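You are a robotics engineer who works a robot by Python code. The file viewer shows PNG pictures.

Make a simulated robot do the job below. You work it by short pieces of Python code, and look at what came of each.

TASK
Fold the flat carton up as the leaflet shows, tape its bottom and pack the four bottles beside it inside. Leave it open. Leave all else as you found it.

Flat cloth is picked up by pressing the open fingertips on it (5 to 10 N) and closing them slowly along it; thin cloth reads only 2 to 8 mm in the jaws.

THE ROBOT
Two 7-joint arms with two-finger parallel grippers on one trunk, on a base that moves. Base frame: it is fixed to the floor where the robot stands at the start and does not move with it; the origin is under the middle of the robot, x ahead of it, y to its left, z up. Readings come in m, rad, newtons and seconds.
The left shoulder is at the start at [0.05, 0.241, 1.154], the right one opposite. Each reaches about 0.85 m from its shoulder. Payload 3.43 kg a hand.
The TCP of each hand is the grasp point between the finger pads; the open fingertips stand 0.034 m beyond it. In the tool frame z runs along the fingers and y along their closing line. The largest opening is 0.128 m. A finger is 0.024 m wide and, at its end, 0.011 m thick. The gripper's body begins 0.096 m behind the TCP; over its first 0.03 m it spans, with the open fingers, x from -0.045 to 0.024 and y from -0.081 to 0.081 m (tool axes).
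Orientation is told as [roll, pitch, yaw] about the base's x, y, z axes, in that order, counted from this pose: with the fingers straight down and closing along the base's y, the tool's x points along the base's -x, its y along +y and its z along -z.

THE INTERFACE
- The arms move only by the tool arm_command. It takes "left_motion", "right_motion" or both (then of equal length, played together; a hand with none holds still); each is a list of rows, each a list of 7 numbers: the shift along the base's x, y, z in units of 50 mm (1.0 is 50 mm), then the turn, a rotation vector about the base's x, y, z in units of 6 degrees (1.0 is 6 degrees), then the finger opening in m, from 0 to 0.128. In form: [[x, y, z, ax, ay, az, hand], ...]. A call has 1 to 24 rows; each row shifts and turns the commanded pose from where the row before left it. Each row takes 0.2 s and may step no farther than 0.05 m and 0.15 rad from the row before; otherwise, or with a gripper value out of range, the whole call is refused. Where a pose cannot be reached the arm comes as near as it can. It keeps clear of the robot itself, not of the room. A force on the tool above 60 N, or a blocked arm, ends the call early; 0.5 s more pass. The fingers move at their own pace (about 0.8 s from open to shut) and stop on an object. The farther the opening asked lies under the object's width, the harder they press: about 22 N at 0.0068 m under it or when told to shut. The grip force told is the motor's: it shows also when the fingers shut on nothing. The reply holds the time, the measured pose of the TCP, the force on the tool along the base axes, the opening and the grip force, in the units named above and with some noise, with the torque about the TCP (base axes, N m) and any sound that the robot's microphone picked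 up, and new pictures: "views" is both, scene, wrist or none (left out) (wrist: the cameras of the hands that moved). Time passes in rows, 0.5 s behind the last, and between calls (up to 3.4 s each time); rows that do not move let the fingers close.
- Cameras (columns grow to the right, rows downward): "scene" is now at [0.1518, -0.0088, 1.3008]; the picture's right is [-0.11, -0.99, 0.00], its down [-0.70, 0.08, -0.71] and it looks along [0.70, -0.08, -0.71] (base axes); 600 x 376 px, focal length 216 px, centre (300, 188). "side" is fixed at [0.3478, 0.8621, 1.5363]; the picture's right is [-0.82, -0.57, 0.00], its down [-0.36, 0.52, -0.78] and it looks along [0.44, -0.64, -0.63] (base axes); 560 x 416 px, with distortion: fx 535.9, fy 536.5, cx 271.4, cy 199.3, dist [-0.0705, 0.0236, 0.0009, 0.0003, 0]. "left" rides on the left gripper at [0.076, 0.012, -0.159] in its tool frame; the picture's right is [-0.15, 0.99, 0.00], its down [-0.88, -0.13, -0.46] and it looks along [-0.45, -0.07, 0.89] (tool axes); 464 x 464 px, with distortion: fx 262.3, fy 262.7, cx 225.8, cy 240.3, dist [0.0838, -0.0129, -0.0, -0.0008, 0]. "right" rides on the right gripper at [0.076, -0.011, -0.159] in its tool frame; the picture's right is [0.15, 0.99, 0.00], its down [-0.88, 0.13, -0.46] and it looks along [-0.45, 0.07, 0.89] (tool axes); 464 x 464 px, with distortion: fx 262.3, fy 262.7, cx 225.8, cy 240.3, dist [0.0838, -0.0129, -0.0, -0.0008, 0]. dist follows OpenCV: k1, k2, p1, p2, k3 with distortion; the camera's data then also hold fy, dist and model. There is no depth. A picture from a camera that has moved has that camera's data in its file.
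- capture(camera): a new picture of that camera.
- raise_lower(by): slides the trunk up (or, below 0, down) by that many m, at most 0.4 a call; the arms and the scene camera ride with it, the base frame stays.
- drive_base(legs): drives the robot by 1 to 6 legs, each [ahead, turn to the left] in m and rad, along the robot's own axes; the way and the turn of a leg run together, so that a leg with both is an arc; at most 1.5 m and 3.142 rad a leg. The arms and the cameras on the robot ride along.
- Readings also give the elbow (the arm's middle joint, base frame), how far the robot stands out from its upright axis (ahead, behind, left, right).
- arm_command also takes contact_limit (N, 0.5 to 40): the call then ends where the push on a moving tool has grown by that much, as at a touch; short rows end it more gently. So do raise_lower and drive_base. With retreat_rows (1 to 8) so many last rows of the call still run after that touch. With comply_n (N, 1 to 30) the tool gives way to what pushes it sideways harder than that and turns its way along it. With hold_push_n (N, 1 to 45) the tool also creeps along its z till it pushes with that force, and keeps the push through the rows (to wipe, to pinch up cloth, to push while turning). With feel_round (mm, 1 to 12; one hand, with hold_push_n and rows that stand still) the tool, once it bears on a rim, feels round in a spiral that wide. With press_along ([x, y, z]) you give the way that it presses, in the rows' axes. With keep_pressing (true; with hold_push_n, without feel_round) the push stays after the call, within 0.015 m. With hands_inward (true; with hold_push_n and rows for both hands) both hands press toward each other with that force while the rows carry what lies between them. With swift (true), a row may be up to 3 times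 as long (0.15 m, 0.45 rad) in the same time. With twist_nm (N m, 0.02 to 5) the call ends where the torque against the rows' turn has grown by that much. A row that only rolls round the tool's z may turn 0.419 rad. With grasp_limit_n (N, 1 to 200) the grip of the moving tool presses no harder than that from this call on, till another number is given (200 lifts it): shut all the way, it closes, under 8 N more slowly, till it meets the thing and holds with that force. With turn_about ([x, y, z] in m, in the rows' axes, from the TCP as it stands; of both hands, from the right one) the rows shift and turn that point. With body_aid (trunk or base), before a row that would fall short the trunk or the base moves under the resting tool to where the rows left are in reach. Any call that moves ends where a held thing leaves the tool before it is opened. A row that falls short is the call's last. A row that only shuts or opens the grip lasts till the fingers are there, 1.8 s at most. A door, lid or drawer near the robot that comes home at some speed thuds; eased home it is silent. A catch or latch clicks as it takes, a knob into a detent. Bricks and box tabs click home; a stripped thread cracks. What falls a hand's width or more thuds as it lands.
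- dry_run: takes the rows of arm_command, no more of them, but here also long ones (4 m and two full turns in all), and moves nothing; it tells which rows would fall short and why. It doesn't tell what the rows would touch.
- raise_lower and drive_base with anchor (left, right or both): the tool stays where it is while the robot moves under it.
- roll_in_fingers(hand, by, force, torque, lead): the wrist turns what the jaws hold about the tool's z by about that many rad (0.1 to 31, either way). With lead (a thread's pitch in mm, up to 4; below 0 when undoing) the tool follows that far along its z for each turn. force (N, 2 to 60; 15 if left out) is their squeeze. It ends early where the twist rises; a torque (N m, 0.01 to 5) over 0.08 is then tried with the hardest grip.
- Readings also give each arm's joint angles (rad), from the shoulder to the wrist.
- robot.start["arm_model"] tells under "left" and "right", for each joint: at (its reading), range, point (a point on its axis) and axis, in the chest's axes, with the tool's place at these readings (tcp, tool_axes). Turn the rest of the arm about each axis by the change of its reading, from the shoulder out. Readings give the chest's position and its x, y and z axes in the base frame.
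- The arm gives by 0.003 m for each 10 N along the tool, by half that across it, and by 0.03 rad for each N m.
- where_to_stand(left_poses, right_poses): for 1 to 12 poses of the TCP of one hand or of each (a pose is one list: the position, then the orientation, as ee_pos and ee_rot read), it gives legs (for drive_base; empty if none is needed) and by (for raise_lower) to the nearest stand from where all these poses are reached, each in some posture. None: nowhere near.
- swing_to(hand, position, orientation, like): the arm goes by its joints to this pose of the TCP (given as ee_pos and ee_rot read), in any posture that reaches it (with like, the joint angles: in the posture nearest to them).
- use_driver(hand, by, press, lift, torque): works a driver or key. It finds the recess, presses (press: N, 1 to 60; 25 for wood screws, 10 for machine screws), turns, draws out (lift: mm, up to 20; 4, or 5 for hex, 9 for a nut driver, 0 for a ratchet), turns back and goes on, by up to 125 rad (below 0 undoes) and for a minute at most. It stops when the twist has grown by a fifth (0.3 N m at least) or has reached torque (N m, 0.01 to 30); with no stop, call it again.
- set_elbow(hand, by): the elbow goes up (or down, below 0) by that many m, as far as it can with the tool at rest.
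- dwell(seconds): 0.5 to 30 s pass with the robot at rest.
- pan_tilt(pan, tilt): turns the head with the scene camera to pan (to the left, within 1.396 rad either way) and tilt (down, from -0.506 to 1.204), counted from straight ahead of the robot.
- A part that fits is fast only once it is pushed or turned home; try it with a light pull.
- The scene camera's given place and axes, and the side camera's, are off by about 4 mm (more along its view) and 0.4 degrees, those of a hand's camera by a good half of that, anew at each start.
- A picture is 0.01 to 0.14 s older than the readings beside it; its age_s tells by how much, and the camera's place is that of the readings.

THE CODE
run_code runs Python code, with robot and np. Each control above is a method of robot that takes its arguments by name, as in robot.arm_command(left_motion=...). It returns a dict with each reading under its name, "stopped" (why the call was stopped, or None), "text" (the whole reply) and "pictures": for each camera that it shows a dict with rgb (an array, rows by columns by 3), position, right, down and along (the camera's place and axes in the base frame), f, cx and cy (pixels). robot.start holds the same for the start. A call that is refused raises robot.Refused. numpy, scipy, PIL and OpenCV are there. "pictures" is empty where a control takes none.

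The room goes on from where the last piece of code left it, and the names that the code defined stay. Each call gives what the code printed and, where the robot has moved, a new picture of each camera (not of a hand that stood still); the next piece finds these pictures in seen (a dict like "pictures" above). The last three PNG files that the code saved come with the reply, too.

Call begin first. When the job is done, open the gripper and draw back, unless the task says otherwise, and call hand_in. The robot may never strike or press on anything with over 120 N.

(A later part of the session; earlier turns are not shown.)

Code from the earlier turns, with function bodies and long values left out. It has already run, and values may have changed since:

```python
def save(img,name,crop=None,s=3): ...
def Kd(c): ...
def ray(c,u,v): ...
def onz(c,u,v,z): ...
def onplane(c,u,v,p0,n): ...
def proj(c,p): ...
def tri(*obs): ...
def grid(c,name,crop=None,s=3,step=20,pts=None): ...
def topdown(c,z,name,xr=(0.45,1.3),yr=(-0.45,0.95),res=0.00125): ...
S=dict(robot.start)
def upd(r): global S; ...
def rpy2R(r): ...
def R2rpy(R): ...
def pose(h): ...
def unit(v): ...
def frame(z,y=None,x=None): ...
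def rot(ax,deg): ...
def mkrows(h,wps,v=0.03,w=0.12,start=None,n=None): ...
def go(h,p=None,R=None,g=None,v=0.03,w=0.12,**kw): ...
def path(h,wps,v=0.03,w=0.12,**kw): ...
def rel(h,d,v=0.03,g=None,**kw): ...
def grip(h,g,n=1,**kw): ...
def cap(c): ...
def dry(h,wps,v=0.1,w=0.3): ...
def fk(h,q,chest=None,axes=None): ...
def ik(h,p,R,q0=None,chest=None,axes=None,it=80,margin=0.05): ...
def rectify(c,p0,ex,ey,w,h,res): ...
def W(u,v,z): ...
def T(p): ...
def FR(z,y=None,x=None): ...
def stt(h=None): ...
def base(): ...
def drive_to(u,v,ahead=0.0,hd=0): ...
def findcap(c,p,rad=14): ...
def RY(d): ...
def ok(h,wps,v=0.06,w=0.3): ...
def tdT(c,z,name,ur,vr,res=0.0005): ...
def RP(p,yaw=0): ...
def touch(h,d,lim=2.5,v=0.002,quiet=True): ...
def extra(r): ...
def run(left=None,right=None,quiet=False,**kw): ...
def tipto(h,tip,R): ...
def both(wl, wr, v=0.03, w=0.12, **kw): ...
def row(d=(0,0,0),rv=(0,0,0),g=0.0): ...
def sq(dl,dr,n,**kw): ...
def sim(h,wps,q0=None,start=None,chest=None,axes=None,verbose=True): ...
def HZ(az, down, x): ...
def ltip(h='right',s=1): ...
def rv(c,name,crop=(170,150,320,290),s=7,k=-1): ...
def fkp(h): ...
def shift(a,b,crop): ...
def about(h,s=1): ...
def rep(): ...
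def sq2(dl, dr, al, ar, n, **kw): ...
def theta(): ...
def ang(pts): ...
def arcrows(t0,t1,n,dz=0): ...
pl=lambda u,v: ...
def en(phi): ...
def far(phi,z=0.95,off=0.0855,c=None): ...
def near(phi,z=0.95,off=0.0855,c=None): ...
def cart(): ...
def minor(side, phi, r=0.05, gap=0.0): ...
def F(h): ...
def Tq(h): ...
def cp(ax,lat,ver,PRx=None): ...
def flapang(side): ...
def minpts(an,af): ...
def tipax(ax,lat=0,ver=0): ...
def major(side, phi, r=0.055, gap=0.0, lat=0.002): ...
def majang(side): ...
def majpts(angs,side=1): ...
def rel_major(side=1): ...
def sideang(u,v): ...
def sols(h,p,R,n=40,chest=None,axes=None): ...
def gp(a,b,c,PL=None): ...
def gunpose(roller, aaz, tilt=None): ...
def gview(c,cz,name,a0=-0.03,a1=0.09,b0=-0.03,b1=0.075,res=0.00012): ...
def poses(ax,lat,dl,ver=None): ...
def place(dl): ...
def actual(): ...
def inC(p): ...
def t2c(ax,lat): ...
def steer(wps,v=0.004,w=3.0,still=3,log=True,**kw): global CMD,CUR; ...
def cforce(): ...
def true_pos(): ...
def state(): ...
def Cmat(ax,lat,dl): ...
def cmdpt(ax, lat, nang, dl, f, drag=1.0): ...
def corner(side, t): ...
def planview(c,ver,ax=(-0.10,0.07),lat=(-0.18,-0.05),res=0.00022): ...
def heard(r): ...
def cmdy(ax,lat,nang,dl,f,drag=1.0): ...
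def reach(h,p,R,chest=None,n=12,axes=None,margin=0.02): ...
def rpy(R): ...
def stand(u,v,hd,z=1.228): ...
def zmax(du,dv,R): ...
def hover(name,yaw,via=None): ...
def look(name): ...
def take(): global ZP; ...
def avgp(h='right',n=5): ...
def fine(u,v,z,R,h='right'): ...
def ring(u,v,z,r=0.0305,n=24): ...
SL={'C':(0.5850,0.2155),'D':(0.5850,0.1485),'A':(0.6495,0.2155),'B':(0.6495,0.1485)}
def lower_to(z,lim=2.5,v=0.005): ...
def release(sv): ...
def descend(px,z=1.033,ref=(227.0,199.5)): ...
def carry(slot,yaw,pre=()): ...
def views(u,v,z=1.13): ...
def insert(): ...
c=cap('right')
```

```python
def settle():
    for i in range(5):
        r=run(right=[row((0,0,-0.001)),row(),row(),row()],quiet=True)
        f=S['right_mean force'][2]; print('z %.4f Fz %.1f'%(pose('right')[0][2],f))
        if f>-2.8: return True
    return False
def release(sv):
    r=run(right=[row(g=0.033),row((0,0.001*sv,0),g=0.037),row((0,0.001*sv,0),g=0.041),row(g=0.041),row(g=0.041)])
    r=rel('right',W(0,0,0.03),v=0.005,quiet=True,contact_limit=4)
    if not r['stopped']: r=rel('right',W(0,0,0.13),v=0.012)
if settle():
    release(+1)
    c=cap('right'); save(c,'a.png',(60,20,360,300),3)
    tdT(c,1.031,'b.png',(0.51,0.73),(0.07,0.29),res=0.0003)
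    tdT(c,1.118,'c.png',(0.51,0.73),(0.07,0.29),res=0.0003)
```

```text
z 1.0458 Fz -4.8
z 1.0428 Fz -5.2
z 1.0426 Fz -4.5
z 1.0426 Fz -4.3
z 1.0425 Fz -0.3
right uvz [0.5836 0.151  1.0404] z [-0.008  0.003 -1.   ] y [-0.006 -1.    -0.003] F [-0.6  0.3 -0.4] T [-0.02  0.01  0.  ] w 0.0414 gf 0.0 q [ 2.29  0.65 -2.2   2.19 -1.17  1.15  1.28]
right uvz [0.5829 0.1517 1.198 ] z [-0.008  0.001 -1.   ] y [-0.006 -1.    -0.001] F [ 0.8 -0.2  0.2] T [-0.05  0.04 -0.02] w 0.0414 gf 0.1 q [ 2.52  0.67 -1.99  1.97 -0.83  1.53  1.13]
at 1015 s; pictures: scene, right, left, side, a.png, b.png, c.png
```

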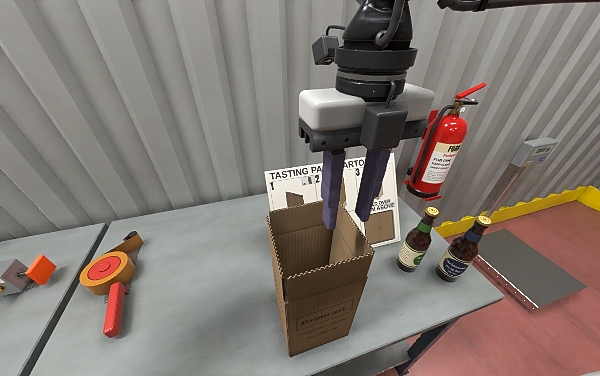

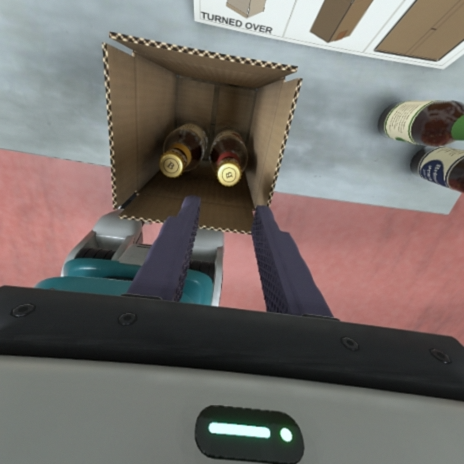

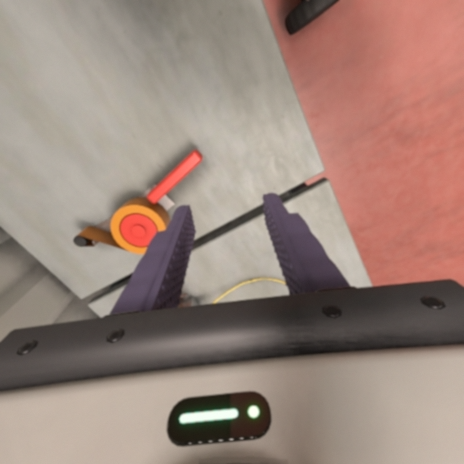

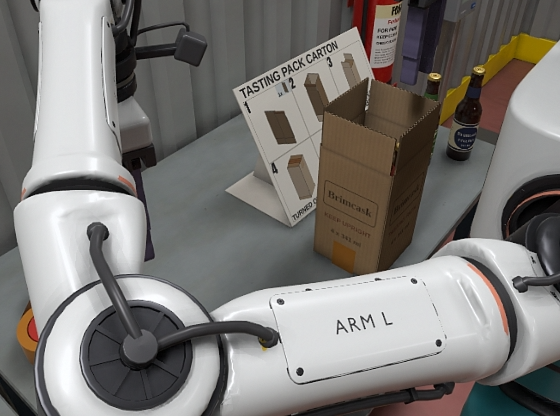

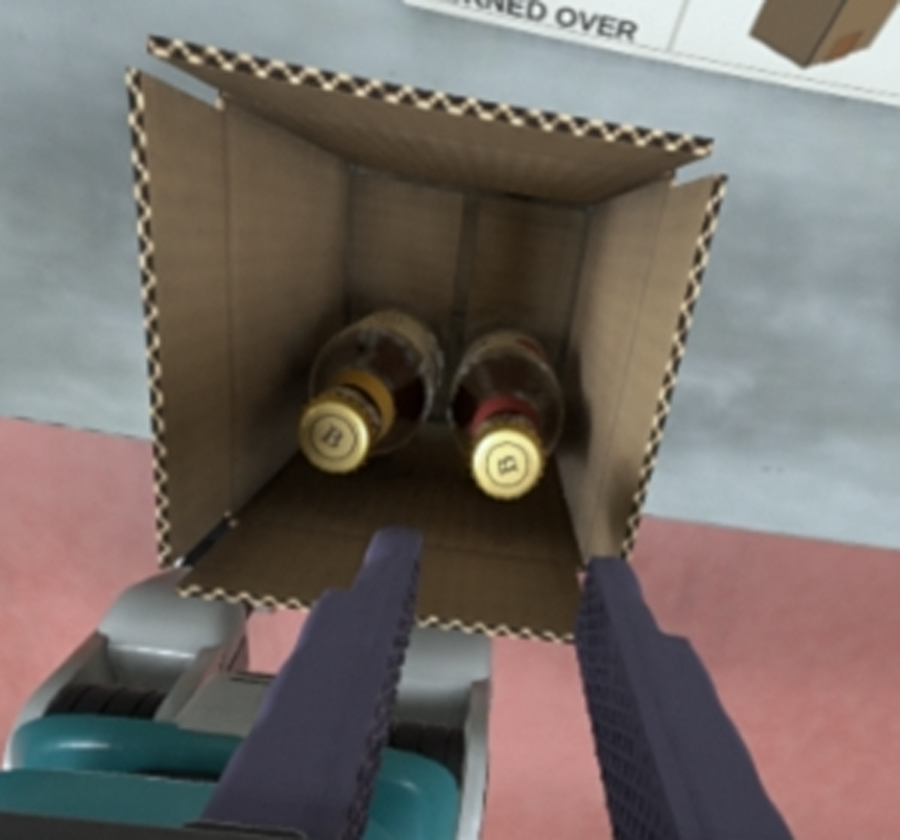

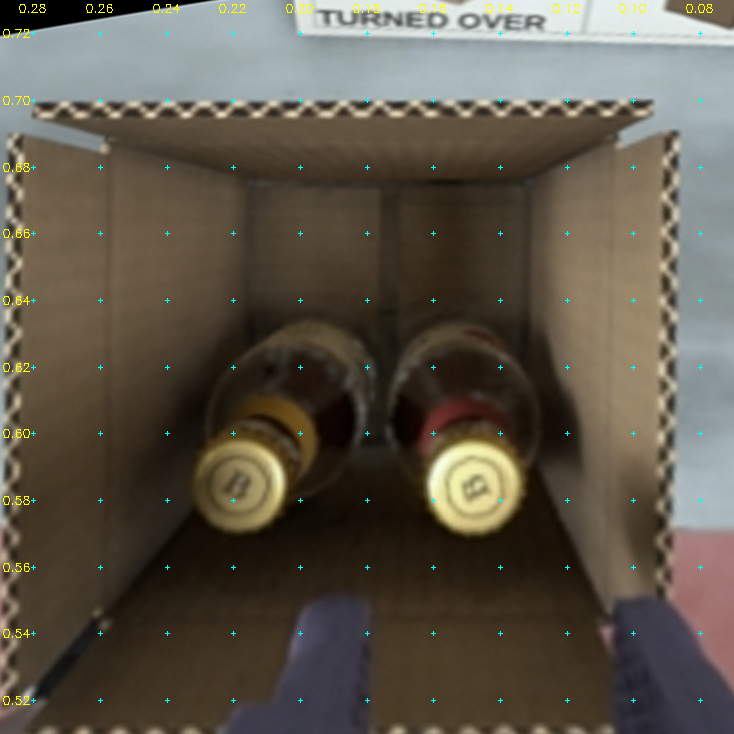

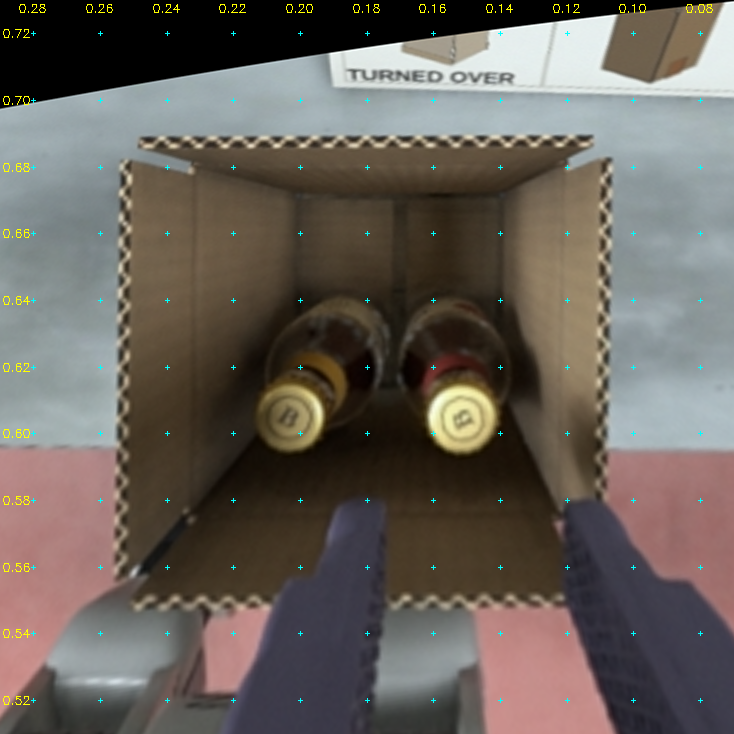

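```python
d=hover('green',-180)
```

```text
every row is in reach
cap px [223.1 200.9] shift [-0.0021  0.0019  0.    ] cap at [ 0.6672 -0.1482  1.025 ]
right uvz [ 0.6698 -0.1508  1.1002] z [ 0.004 -0.002 -1.   ] y [ 0.005 -1.     0.002] F [-0.5 -0.5  0.1] T [-0.01 -0.    0.03] w 0.0603 gf 0.2 q [ 2.36  1.23 -2.23  1.61 -1.33  1.65  0.3 ]
at 1019 s; pictures: scene, right, side, a.png
```

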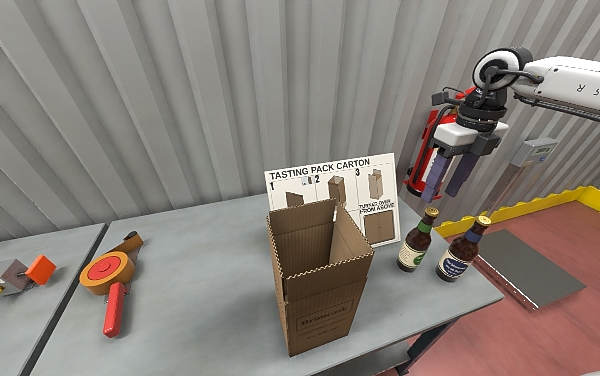

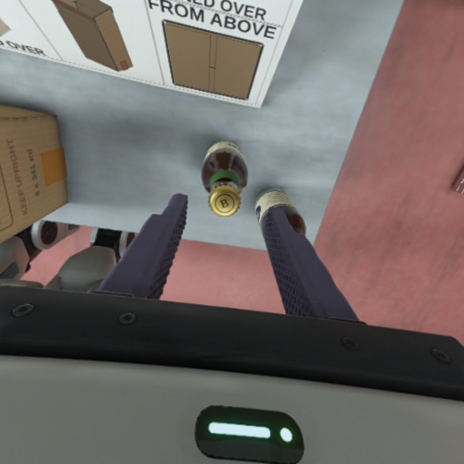

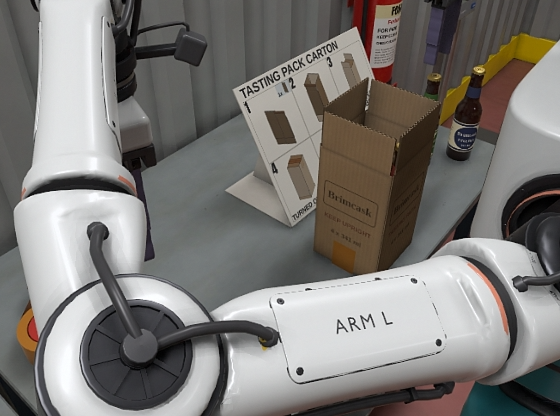

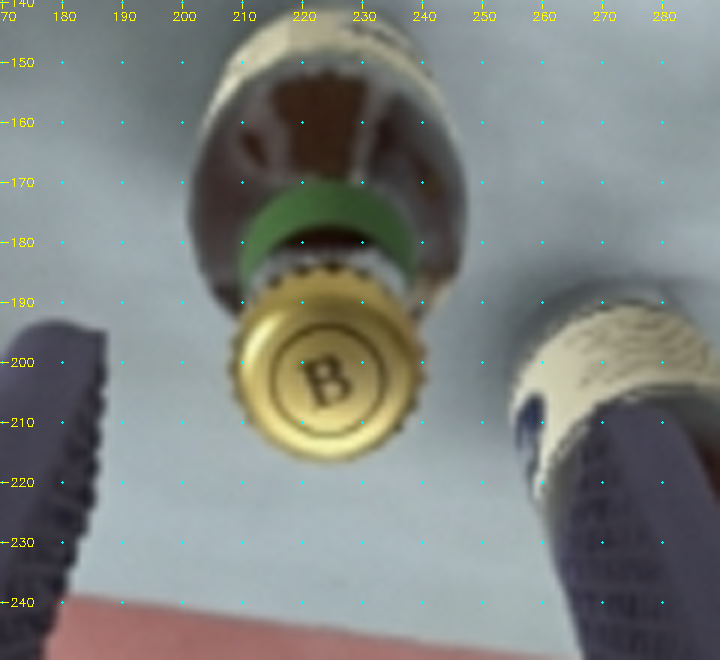

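```python
descend((224.1,203.0),z=1.031)
```

```text
shift [-0.0037  0.0022  0.    ]
right uvz [ 0.6647 -0.1475  1.033 ] z [ 0.005 -0.002 -1.   ] y [ 0.005 -1.     0.002] F [-0.4 -0.1  0. ] T [-0.04 -0.02 -0.03] w 0.0603 gf 0.1 q [ 2.15  1.3  -2.15  1.69 -1.43  1.53  0.34]
at 1024 s; pictures: scene, right, side, a.png
```

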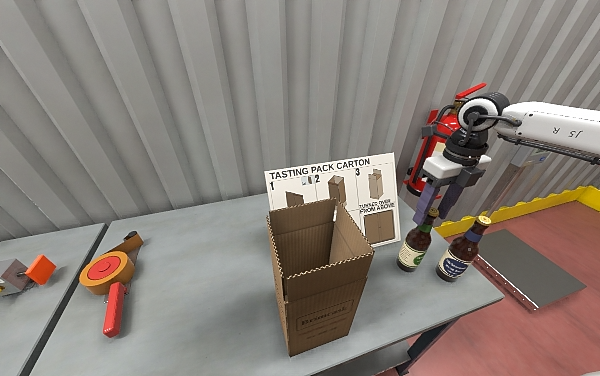

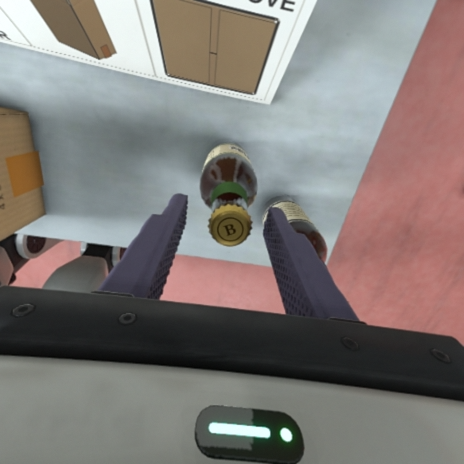

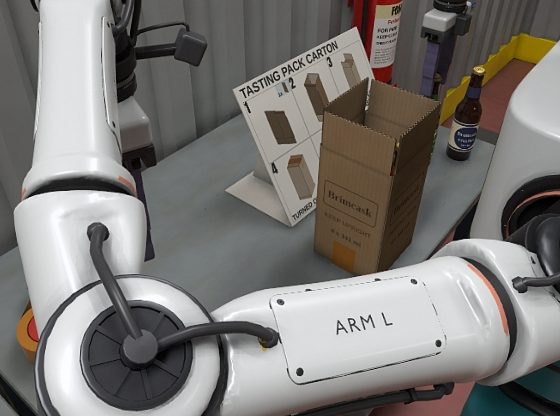

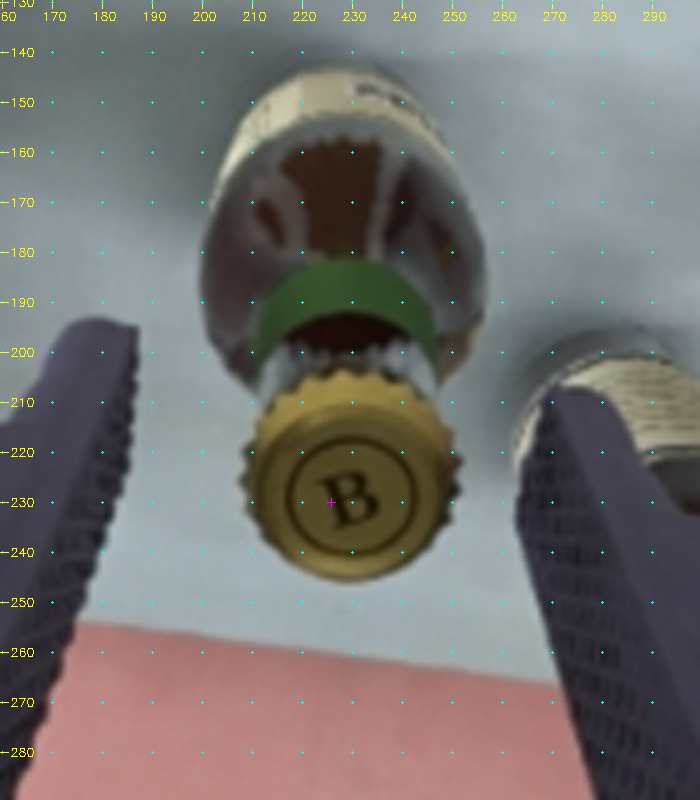

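```python
r=rel('right',W(0,-0.0022,0),v=0.003,quiet=True)
SL['A']=(0.6500,0.2160); SL['B']=(0.6500,0.1480)
take()
carry('A',-180,[(W(0.65,-0.11,1.09),RY(-180))])
```

```text
right uvz [ 0.6656 -0.1506  1.0323] z [ 0.005 -0.002 -1.   ] y [ 0.005 -1.     0.002] F [-0.5  1.1  0.1] T [-0.02 -0.   -0.01] w 0.0289 gf 21.8 q [ 2.15  1.31 -2.15  1.68 -1.44  1.53  0.33]
right uvz [ 0.6661 -0.1503  1.051 ] z [ 0.004 -0.002 -1.   ] y [ 0.005 -1.     0.002] F [ 0.  -0.3 -6. ] T [-0.    0.01  0.01] w 0.0289 gf 21.7 q [ 2.17  1.3  -2.12  1.67 -1.42  1.58  0.32]
every row is in reach
right uvz [0.5999 0.0395 1.3699] z [ 0.003 -0.002 -1.   ] y [-0.001 -1.     0.002] F [ 0.5  0.4 -5.7] T [ 0.01  0.   -0.03] w 0.029 gf 21.5 q [ 2.78  0.68 -2.1   1.42 -0.74  2.02  0.68]
right uvz [0.6483 0.2162 1.3724] z [-0.    -0.001 -1.   ] y [-0.004 -1.     0.001] F [ 0.3  0.4 -5.8] T [ 0.02 -0.01 -0.03] w 0.029 gf 21.8 q [ 2.6   0.2  -2.01  1.08 -0.61  1.92  0.83]
fine [ 0.0017 -0.0002 -0.0103] [0.06 0.02 0.25]
at 1042 s; pictures: scene, right, side, a.png, b.png, c.png
```

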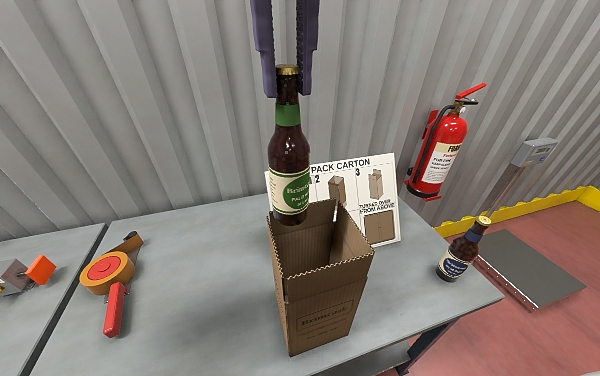

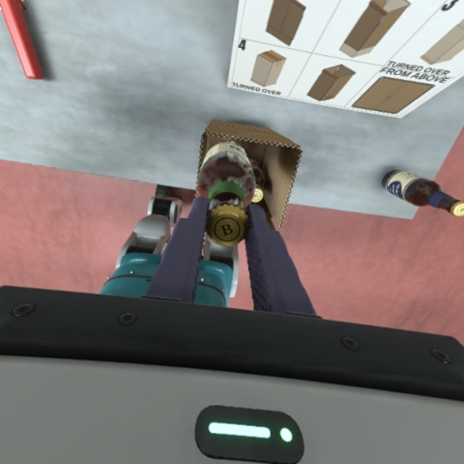

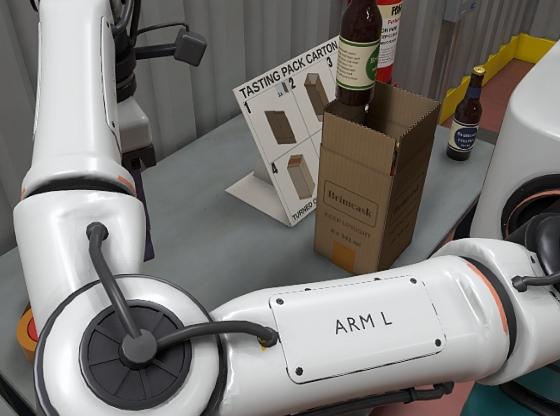

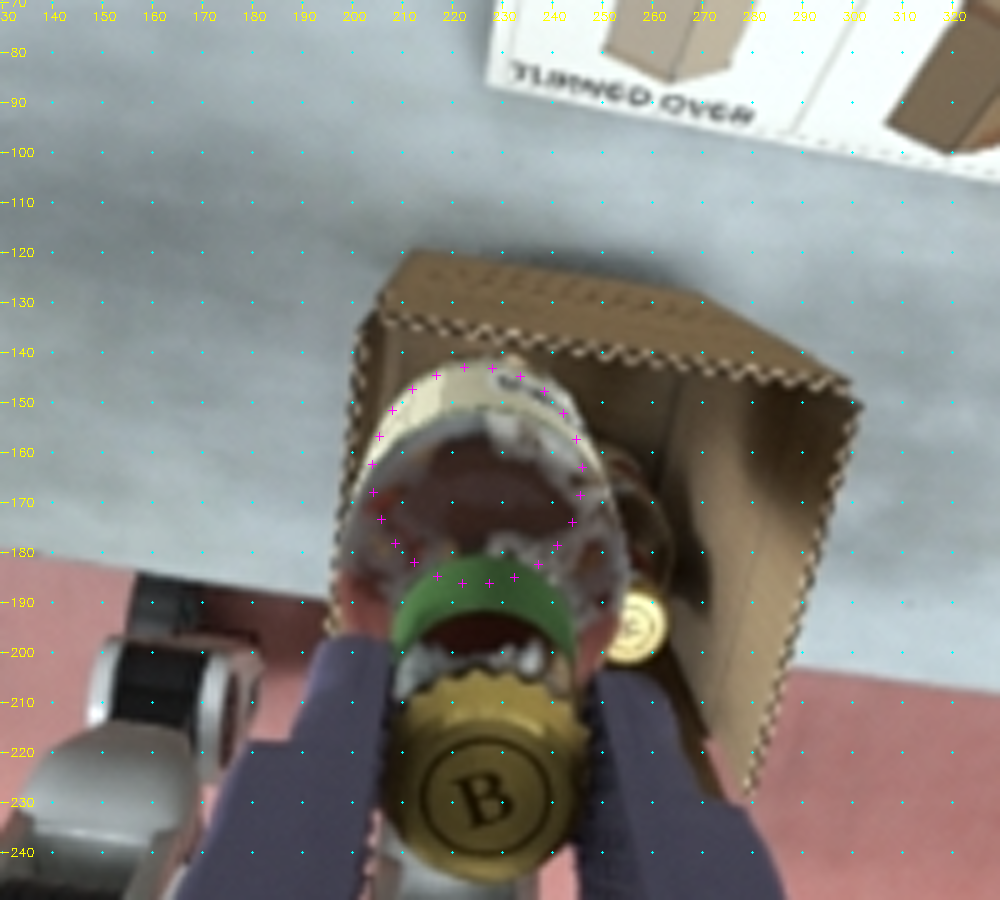

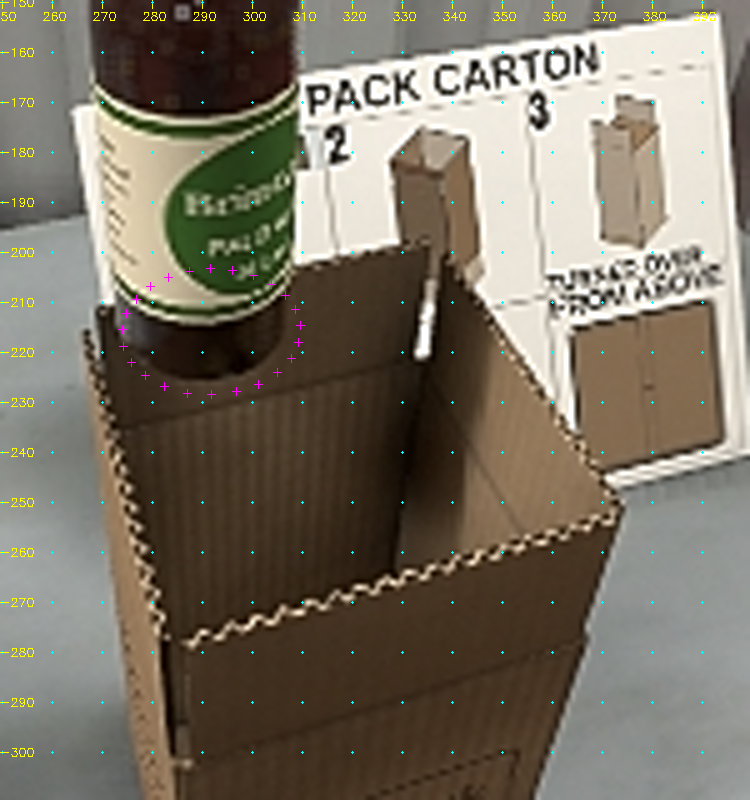

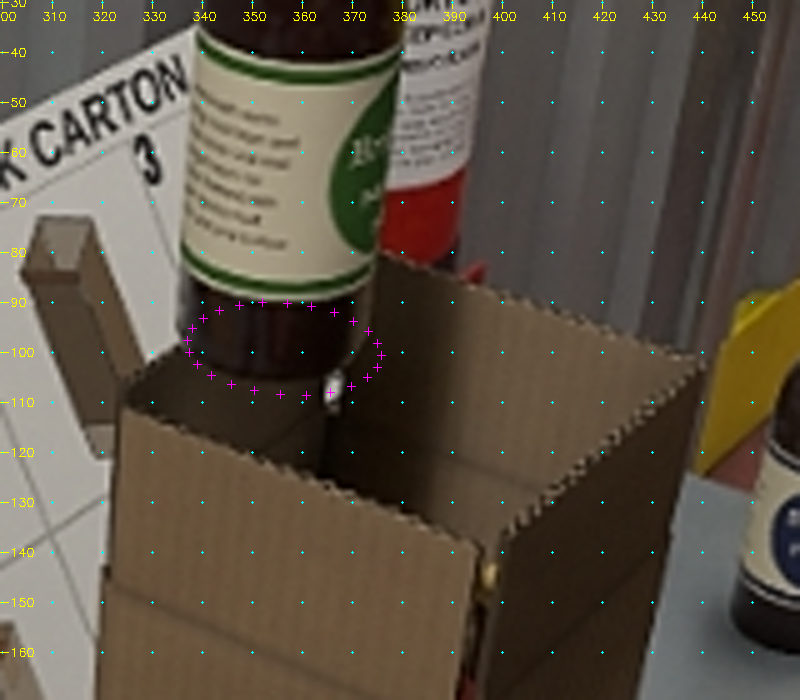

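```python
r=rel('right',W(-0.0008,0,0),v=0.003,quiet=True)
okk=insert()
c=cap('right'); save(c,'a.png',(100,60,400,340),3)
```

```text
right uvz [0.6518 0.215  1.2699] z [-0.008  0.    -1.   ] y [-0.001 -1.    -0.   ] F [ 0.1 -0.1 -6.3] T [0.04 0.01 0.02] w 0.029 gf 21.6 q [ 2.55  0.32 -2.08  1.47 -0.65  1.62  0.92]
right uvz [0.6495 0.2158 1.0746] z [-0.01  0.   -1.  ] y [-0.001 -1.     0.   ] F [-0.2 -0.2 -5.8] T [-0.    0.02  0.02] w 0.029 gf 21.9 q [ 2.34  0.34 -2.25  1.84 -0.89  1.12  1.09]
STOP 0 stopped in row 21 (right hand): the force on the tool changed by as much as was asked; the commanded
right uvz [0.6505 0.2167 1.0404] z [-0.01  0.   -1.  ] y [-0.001 -1.     0.   ] F [ 0.5 -0.5 -4.9] T [ 0.01  0.03 -0.01] w 0.029 gf 22.1 q [ 2.25  0.34 -2.25  1.85 -0.98  1.08  1.14]
above pick height 0.008099999999999996
at 1060 s; pictures: scene, right, side, a.png
```

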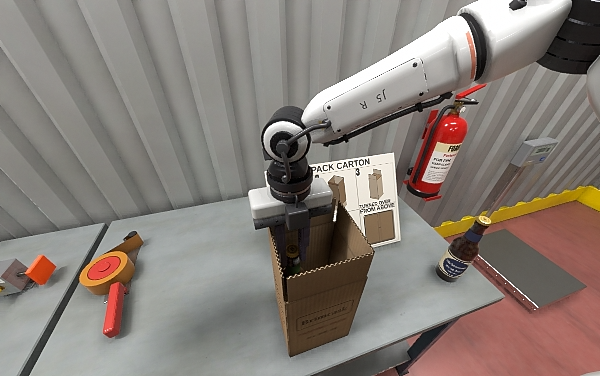

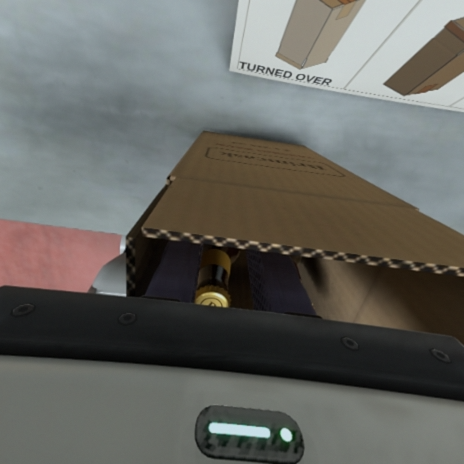

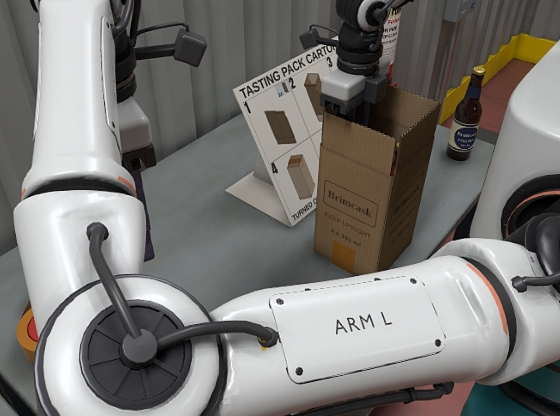

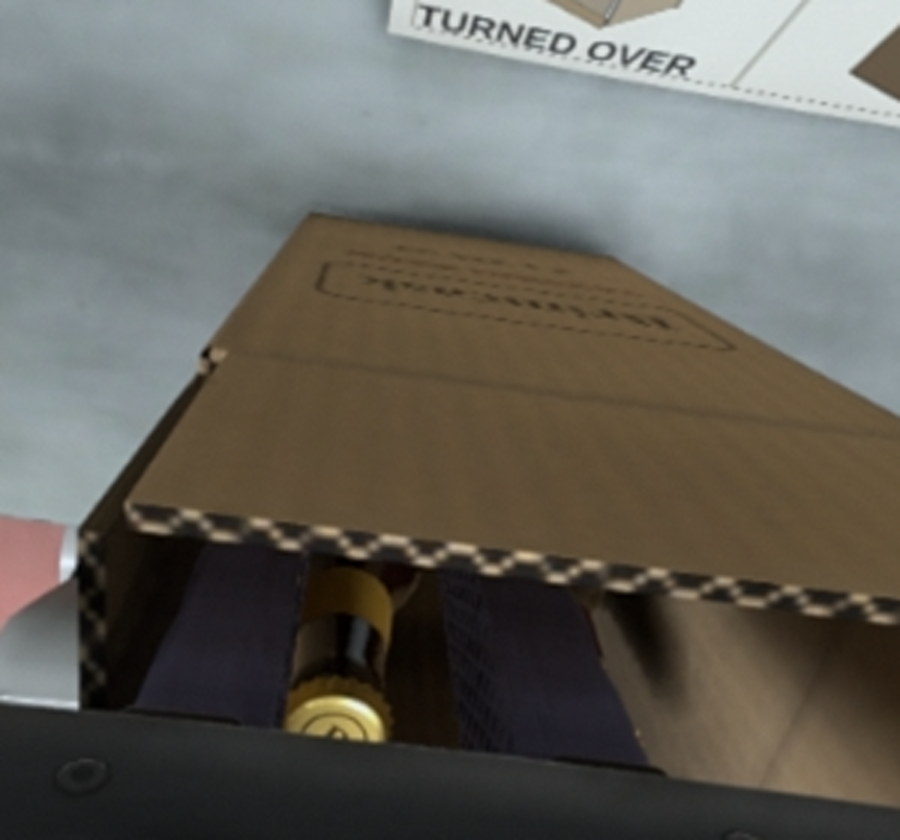

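```python
if settle():
    release(-1)
    r=go('right',W(0.575,0.165,1.20),RY(-180),0.06,v=0.02)
    c=cap('right'); save(c,'a.png',(60,20,360,300),3)
    tdT(c,1.031,'b.png',(0.51,0.73),(0.07,0.29),res=0.0003)
    tdT(c,1.118,'c.png',(0.51,0.73),(0.07,0.29),res=0.0003)
```

```text
z 1.0406 Fz -5.5
z 1.0394 Fz -5.5
z 1.0391 Fz -3.2
z 1.0390 Fz -0.7
right uvz [0.6509 0.2124 1.0374] z [-0.008  0.002 -1.   ] y [-0.001 -1.    -0.002] F [ 0.1  0.9 -1.1] T [ 0.   -0.01  0.01] w 0.041 gf 0.1 q [ 2.25  0.34 -2.26  1.86 -0.99  1.07  1.14]
right uvz [0.6517 0.2142 1.1977] z [-0.009  0.002 -1.   ] y [-0.001 -1.    -0.002] F [ 0.3 -0.2 -0.6] T [-0.01  0.01  0.01] w 0.041 gf 0.0 q [ 2.46  0.38 -2.08  1.65 -0.76  1.46  1.  ]
right uvz [0.5737 0.1652 1.1999] z [ 0.005 -0.    -1.   ] y [-0.001 -1.    -0.   ] F [-0.   0.4 -0.5] T [-0.02 -0.03  0.01] w 0.0594 gf 0.1 q [ 2.61  0.61 -2.06  2.   -0.76  1.46  1.12]
at 1071 s; pictures: scene, right, side, a.png, b.png, c.png
```

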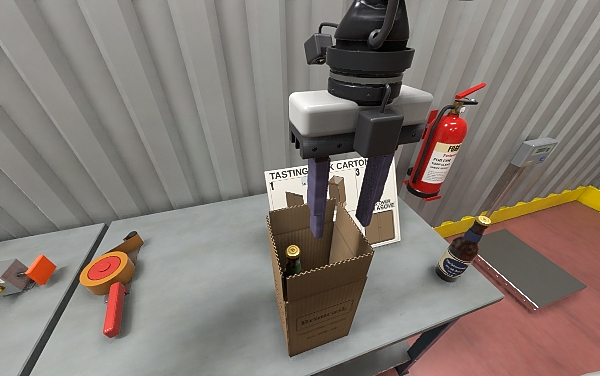

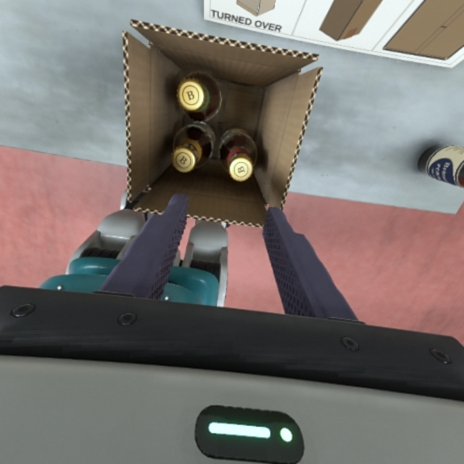

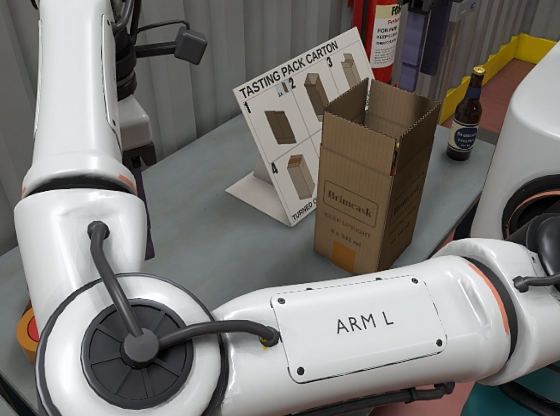

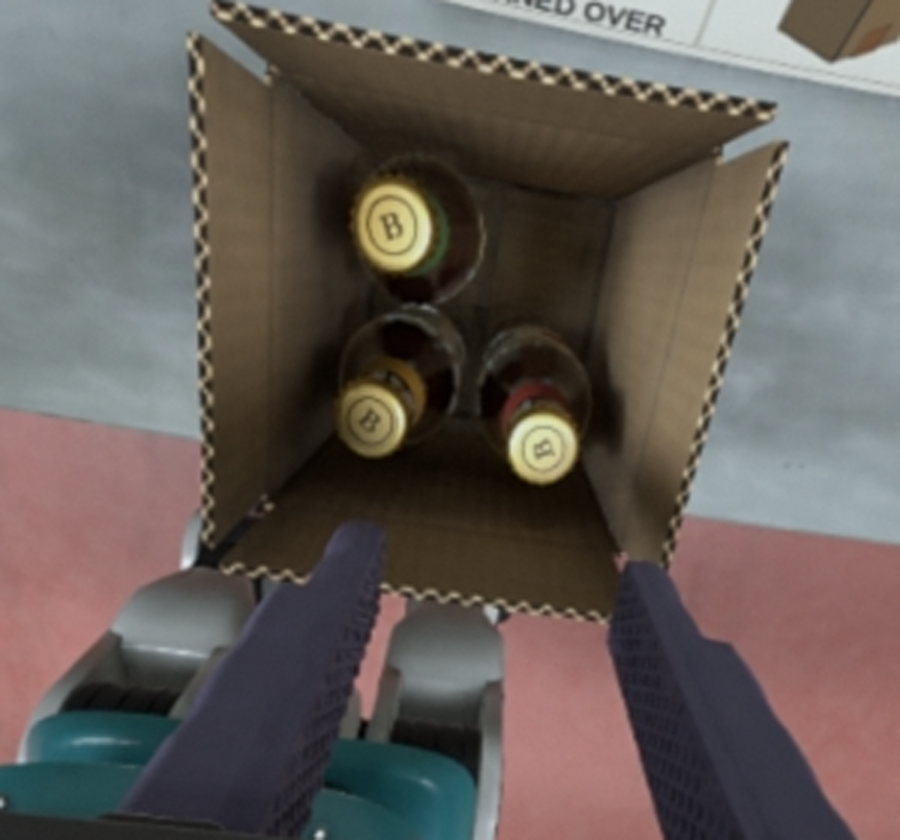

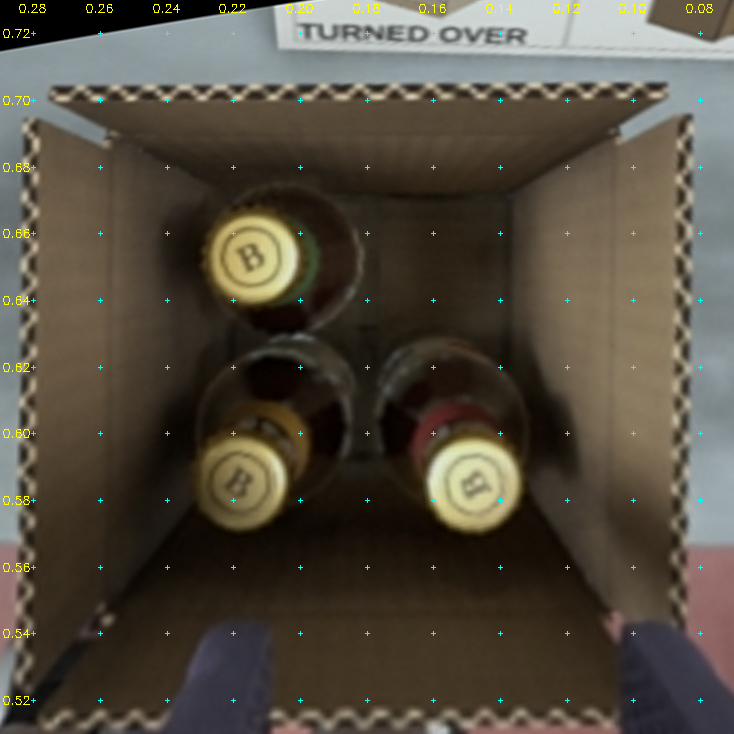

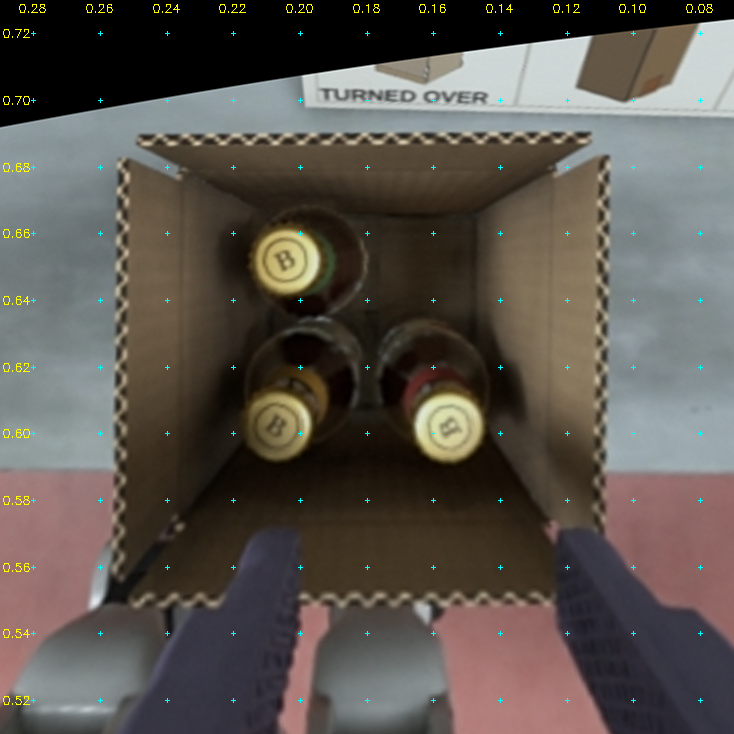

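```python
SL['B']=(0.6495,0.1478)
d=hover('blue',-180,via=[(W(0.62,0.0,1.20),RY(-180),0.06)])
```

```text
every row is in reach
cap px [223.3 198.7] shift [-0.0001  0.0021  0.    ] cap at [ 0.6045 -0.2398  1.025 ]
right uvz [ 0.604  -0.2427  1.098 ] z [-0.003 -0.001 -1.   ] y [ 0.007 -1.     0.001] F [ 0.2 -1.6  0.4] T [-0.04 -0.02  0.  ] w 0.0594 gf 0.1 q [ 2.52  1.51 -2.23  1.6  -1.52  1.86  0.07]
at 1078 s; pictures: scene, right, side, a.png
```

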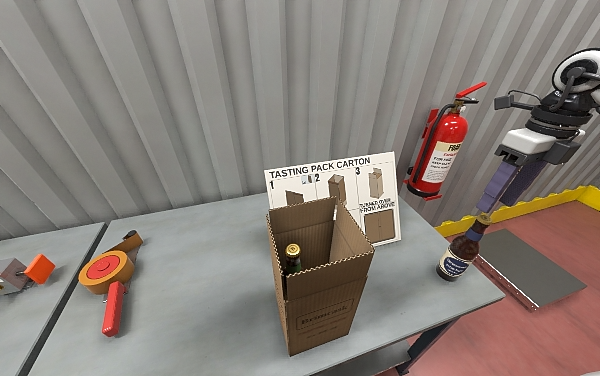

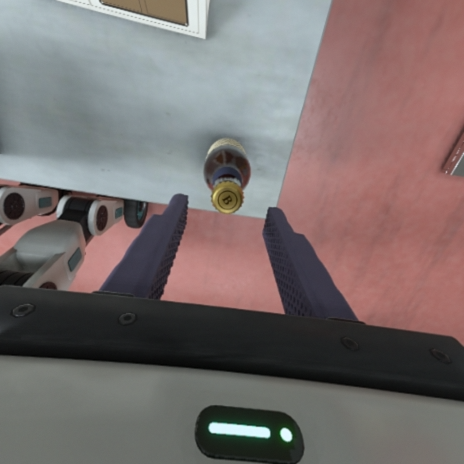

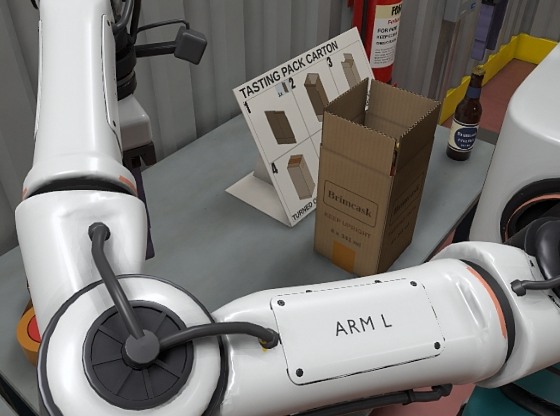

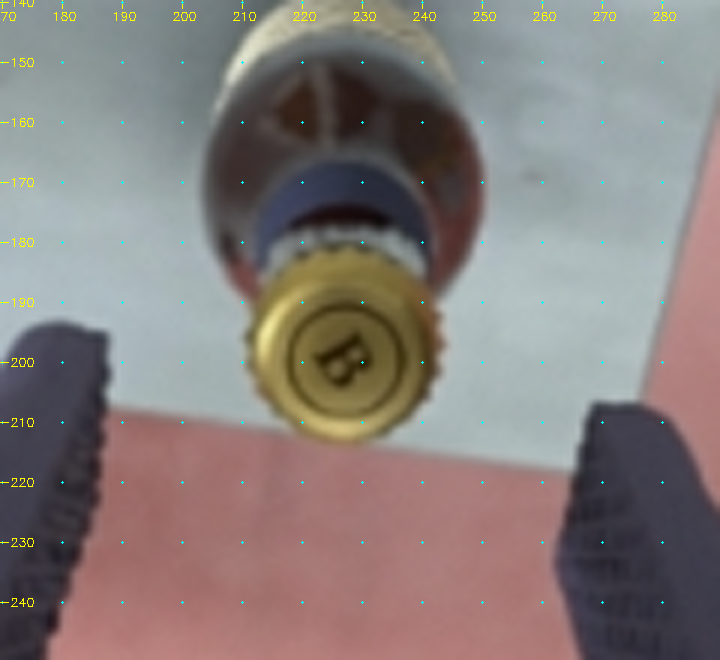

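```python
descend((227.0,199.8),z=1.031,ref=(226.3,199.8))
```

```text
shift [ 0.0001 -0.0006  0.    ]
right uvz [ 0.6046 -0.243   1.0304] z [-0.003 -0.001 -1.   ] y [ 0.007 -1.     0.001] F [-0.4  0.7 -0.1] T [ 0.01  0.01 -0.01] w 0.0594 gf 0.0 q [ 2.39  1.57 -2.27  1.64 -1.56  1.7   0.07]
at 1082 s; pictures: scene, right, side, a.png
```

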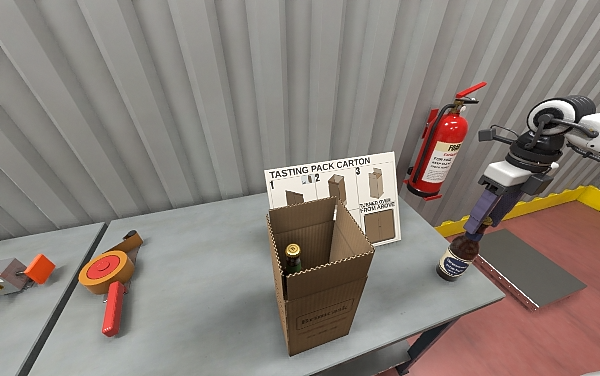

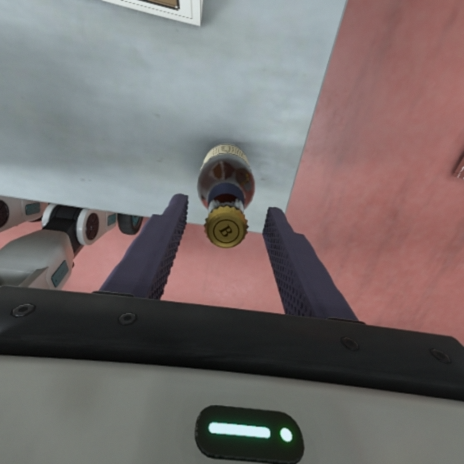

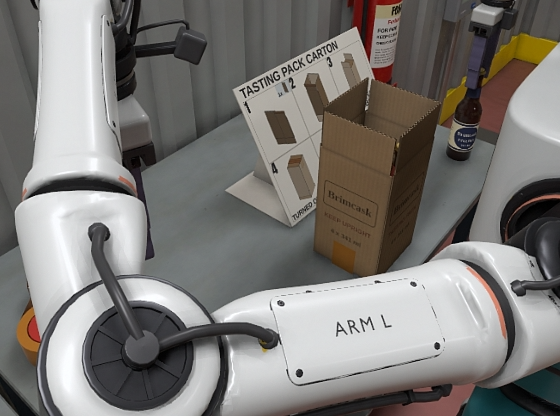

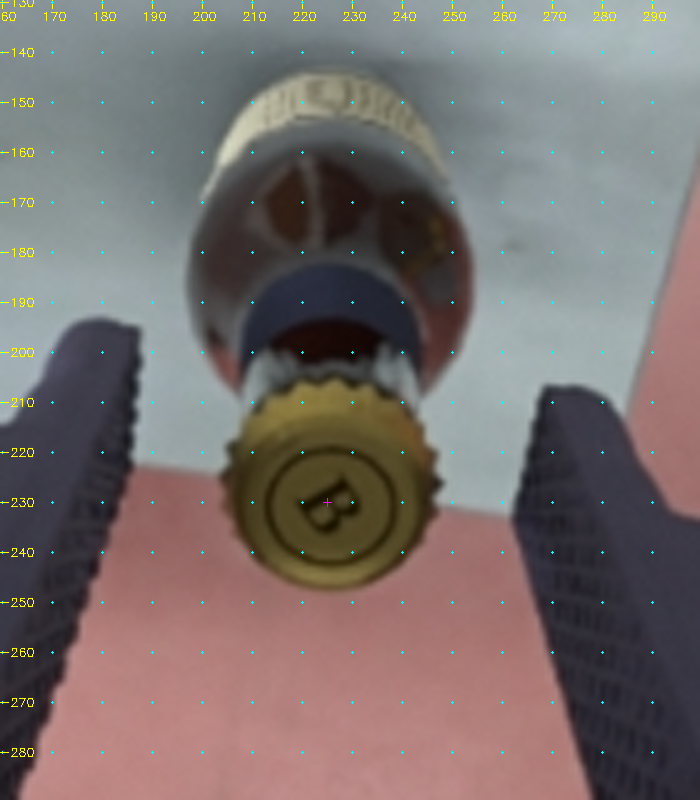

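```python
take()
carry('B',-180,[(W(0.61,-0.17,1.08),RY(-180))])
```

```text
right uvz [ 0.6046 -0.2427  1.0304] z [-0.003 -0.003 -1.   ] y [ 0.007 -1.     0.003] F [-0.5  0.4 -0.5] T [-0.02 -0.01 -0.01] w 0.0302 gf 21.6 q [ 2.39  1.57 -2.26  1.65 -1.57  1.7   0.07]
right uvz [ 0.6049 -0.2434  1.0506] z [-0.003 -0.003 -1.   ] y [ 0.007 -1.     0.003] F [ 0.8  0.5 -6.2] T [0.01 0.02 0.01] w 0.0302 gf 21.4 q [ 2.4   1.56 -2.23  1.64 -1.55  1.75  0.07]
every row is in reach
right uvz [0.598  0.0415 1.3728] z [ 0.006  0.001 -1.   ] y [-0.001 -1.    -0.001] F [ 0.7  0.9 -6. ] T [ 0.01 -0.01  0.01] w 0.0302 gf 21.3 q [ 2.8   0.66 -2.13  1.4  -0.72  2.01  0.67]
right uvz [0.6508 0.1484 1.3703] z [ 0.003  0.004 -1.   ] y [-0.001 -1.    -0.004] F [-0.   0.2 -5.4] T [ 0.02  0.   -0.07] w 0.0302 gf 21.7 q [ 2.65  0.35 -2.08  1.17 -0.65  1.93  0.73]
fine [-0.0014 -0.0005 -0.0083] [-0.23  0.17  0.07]
at 1099 s; pictures: scene, right, side, a.png, b.png, c.png
```

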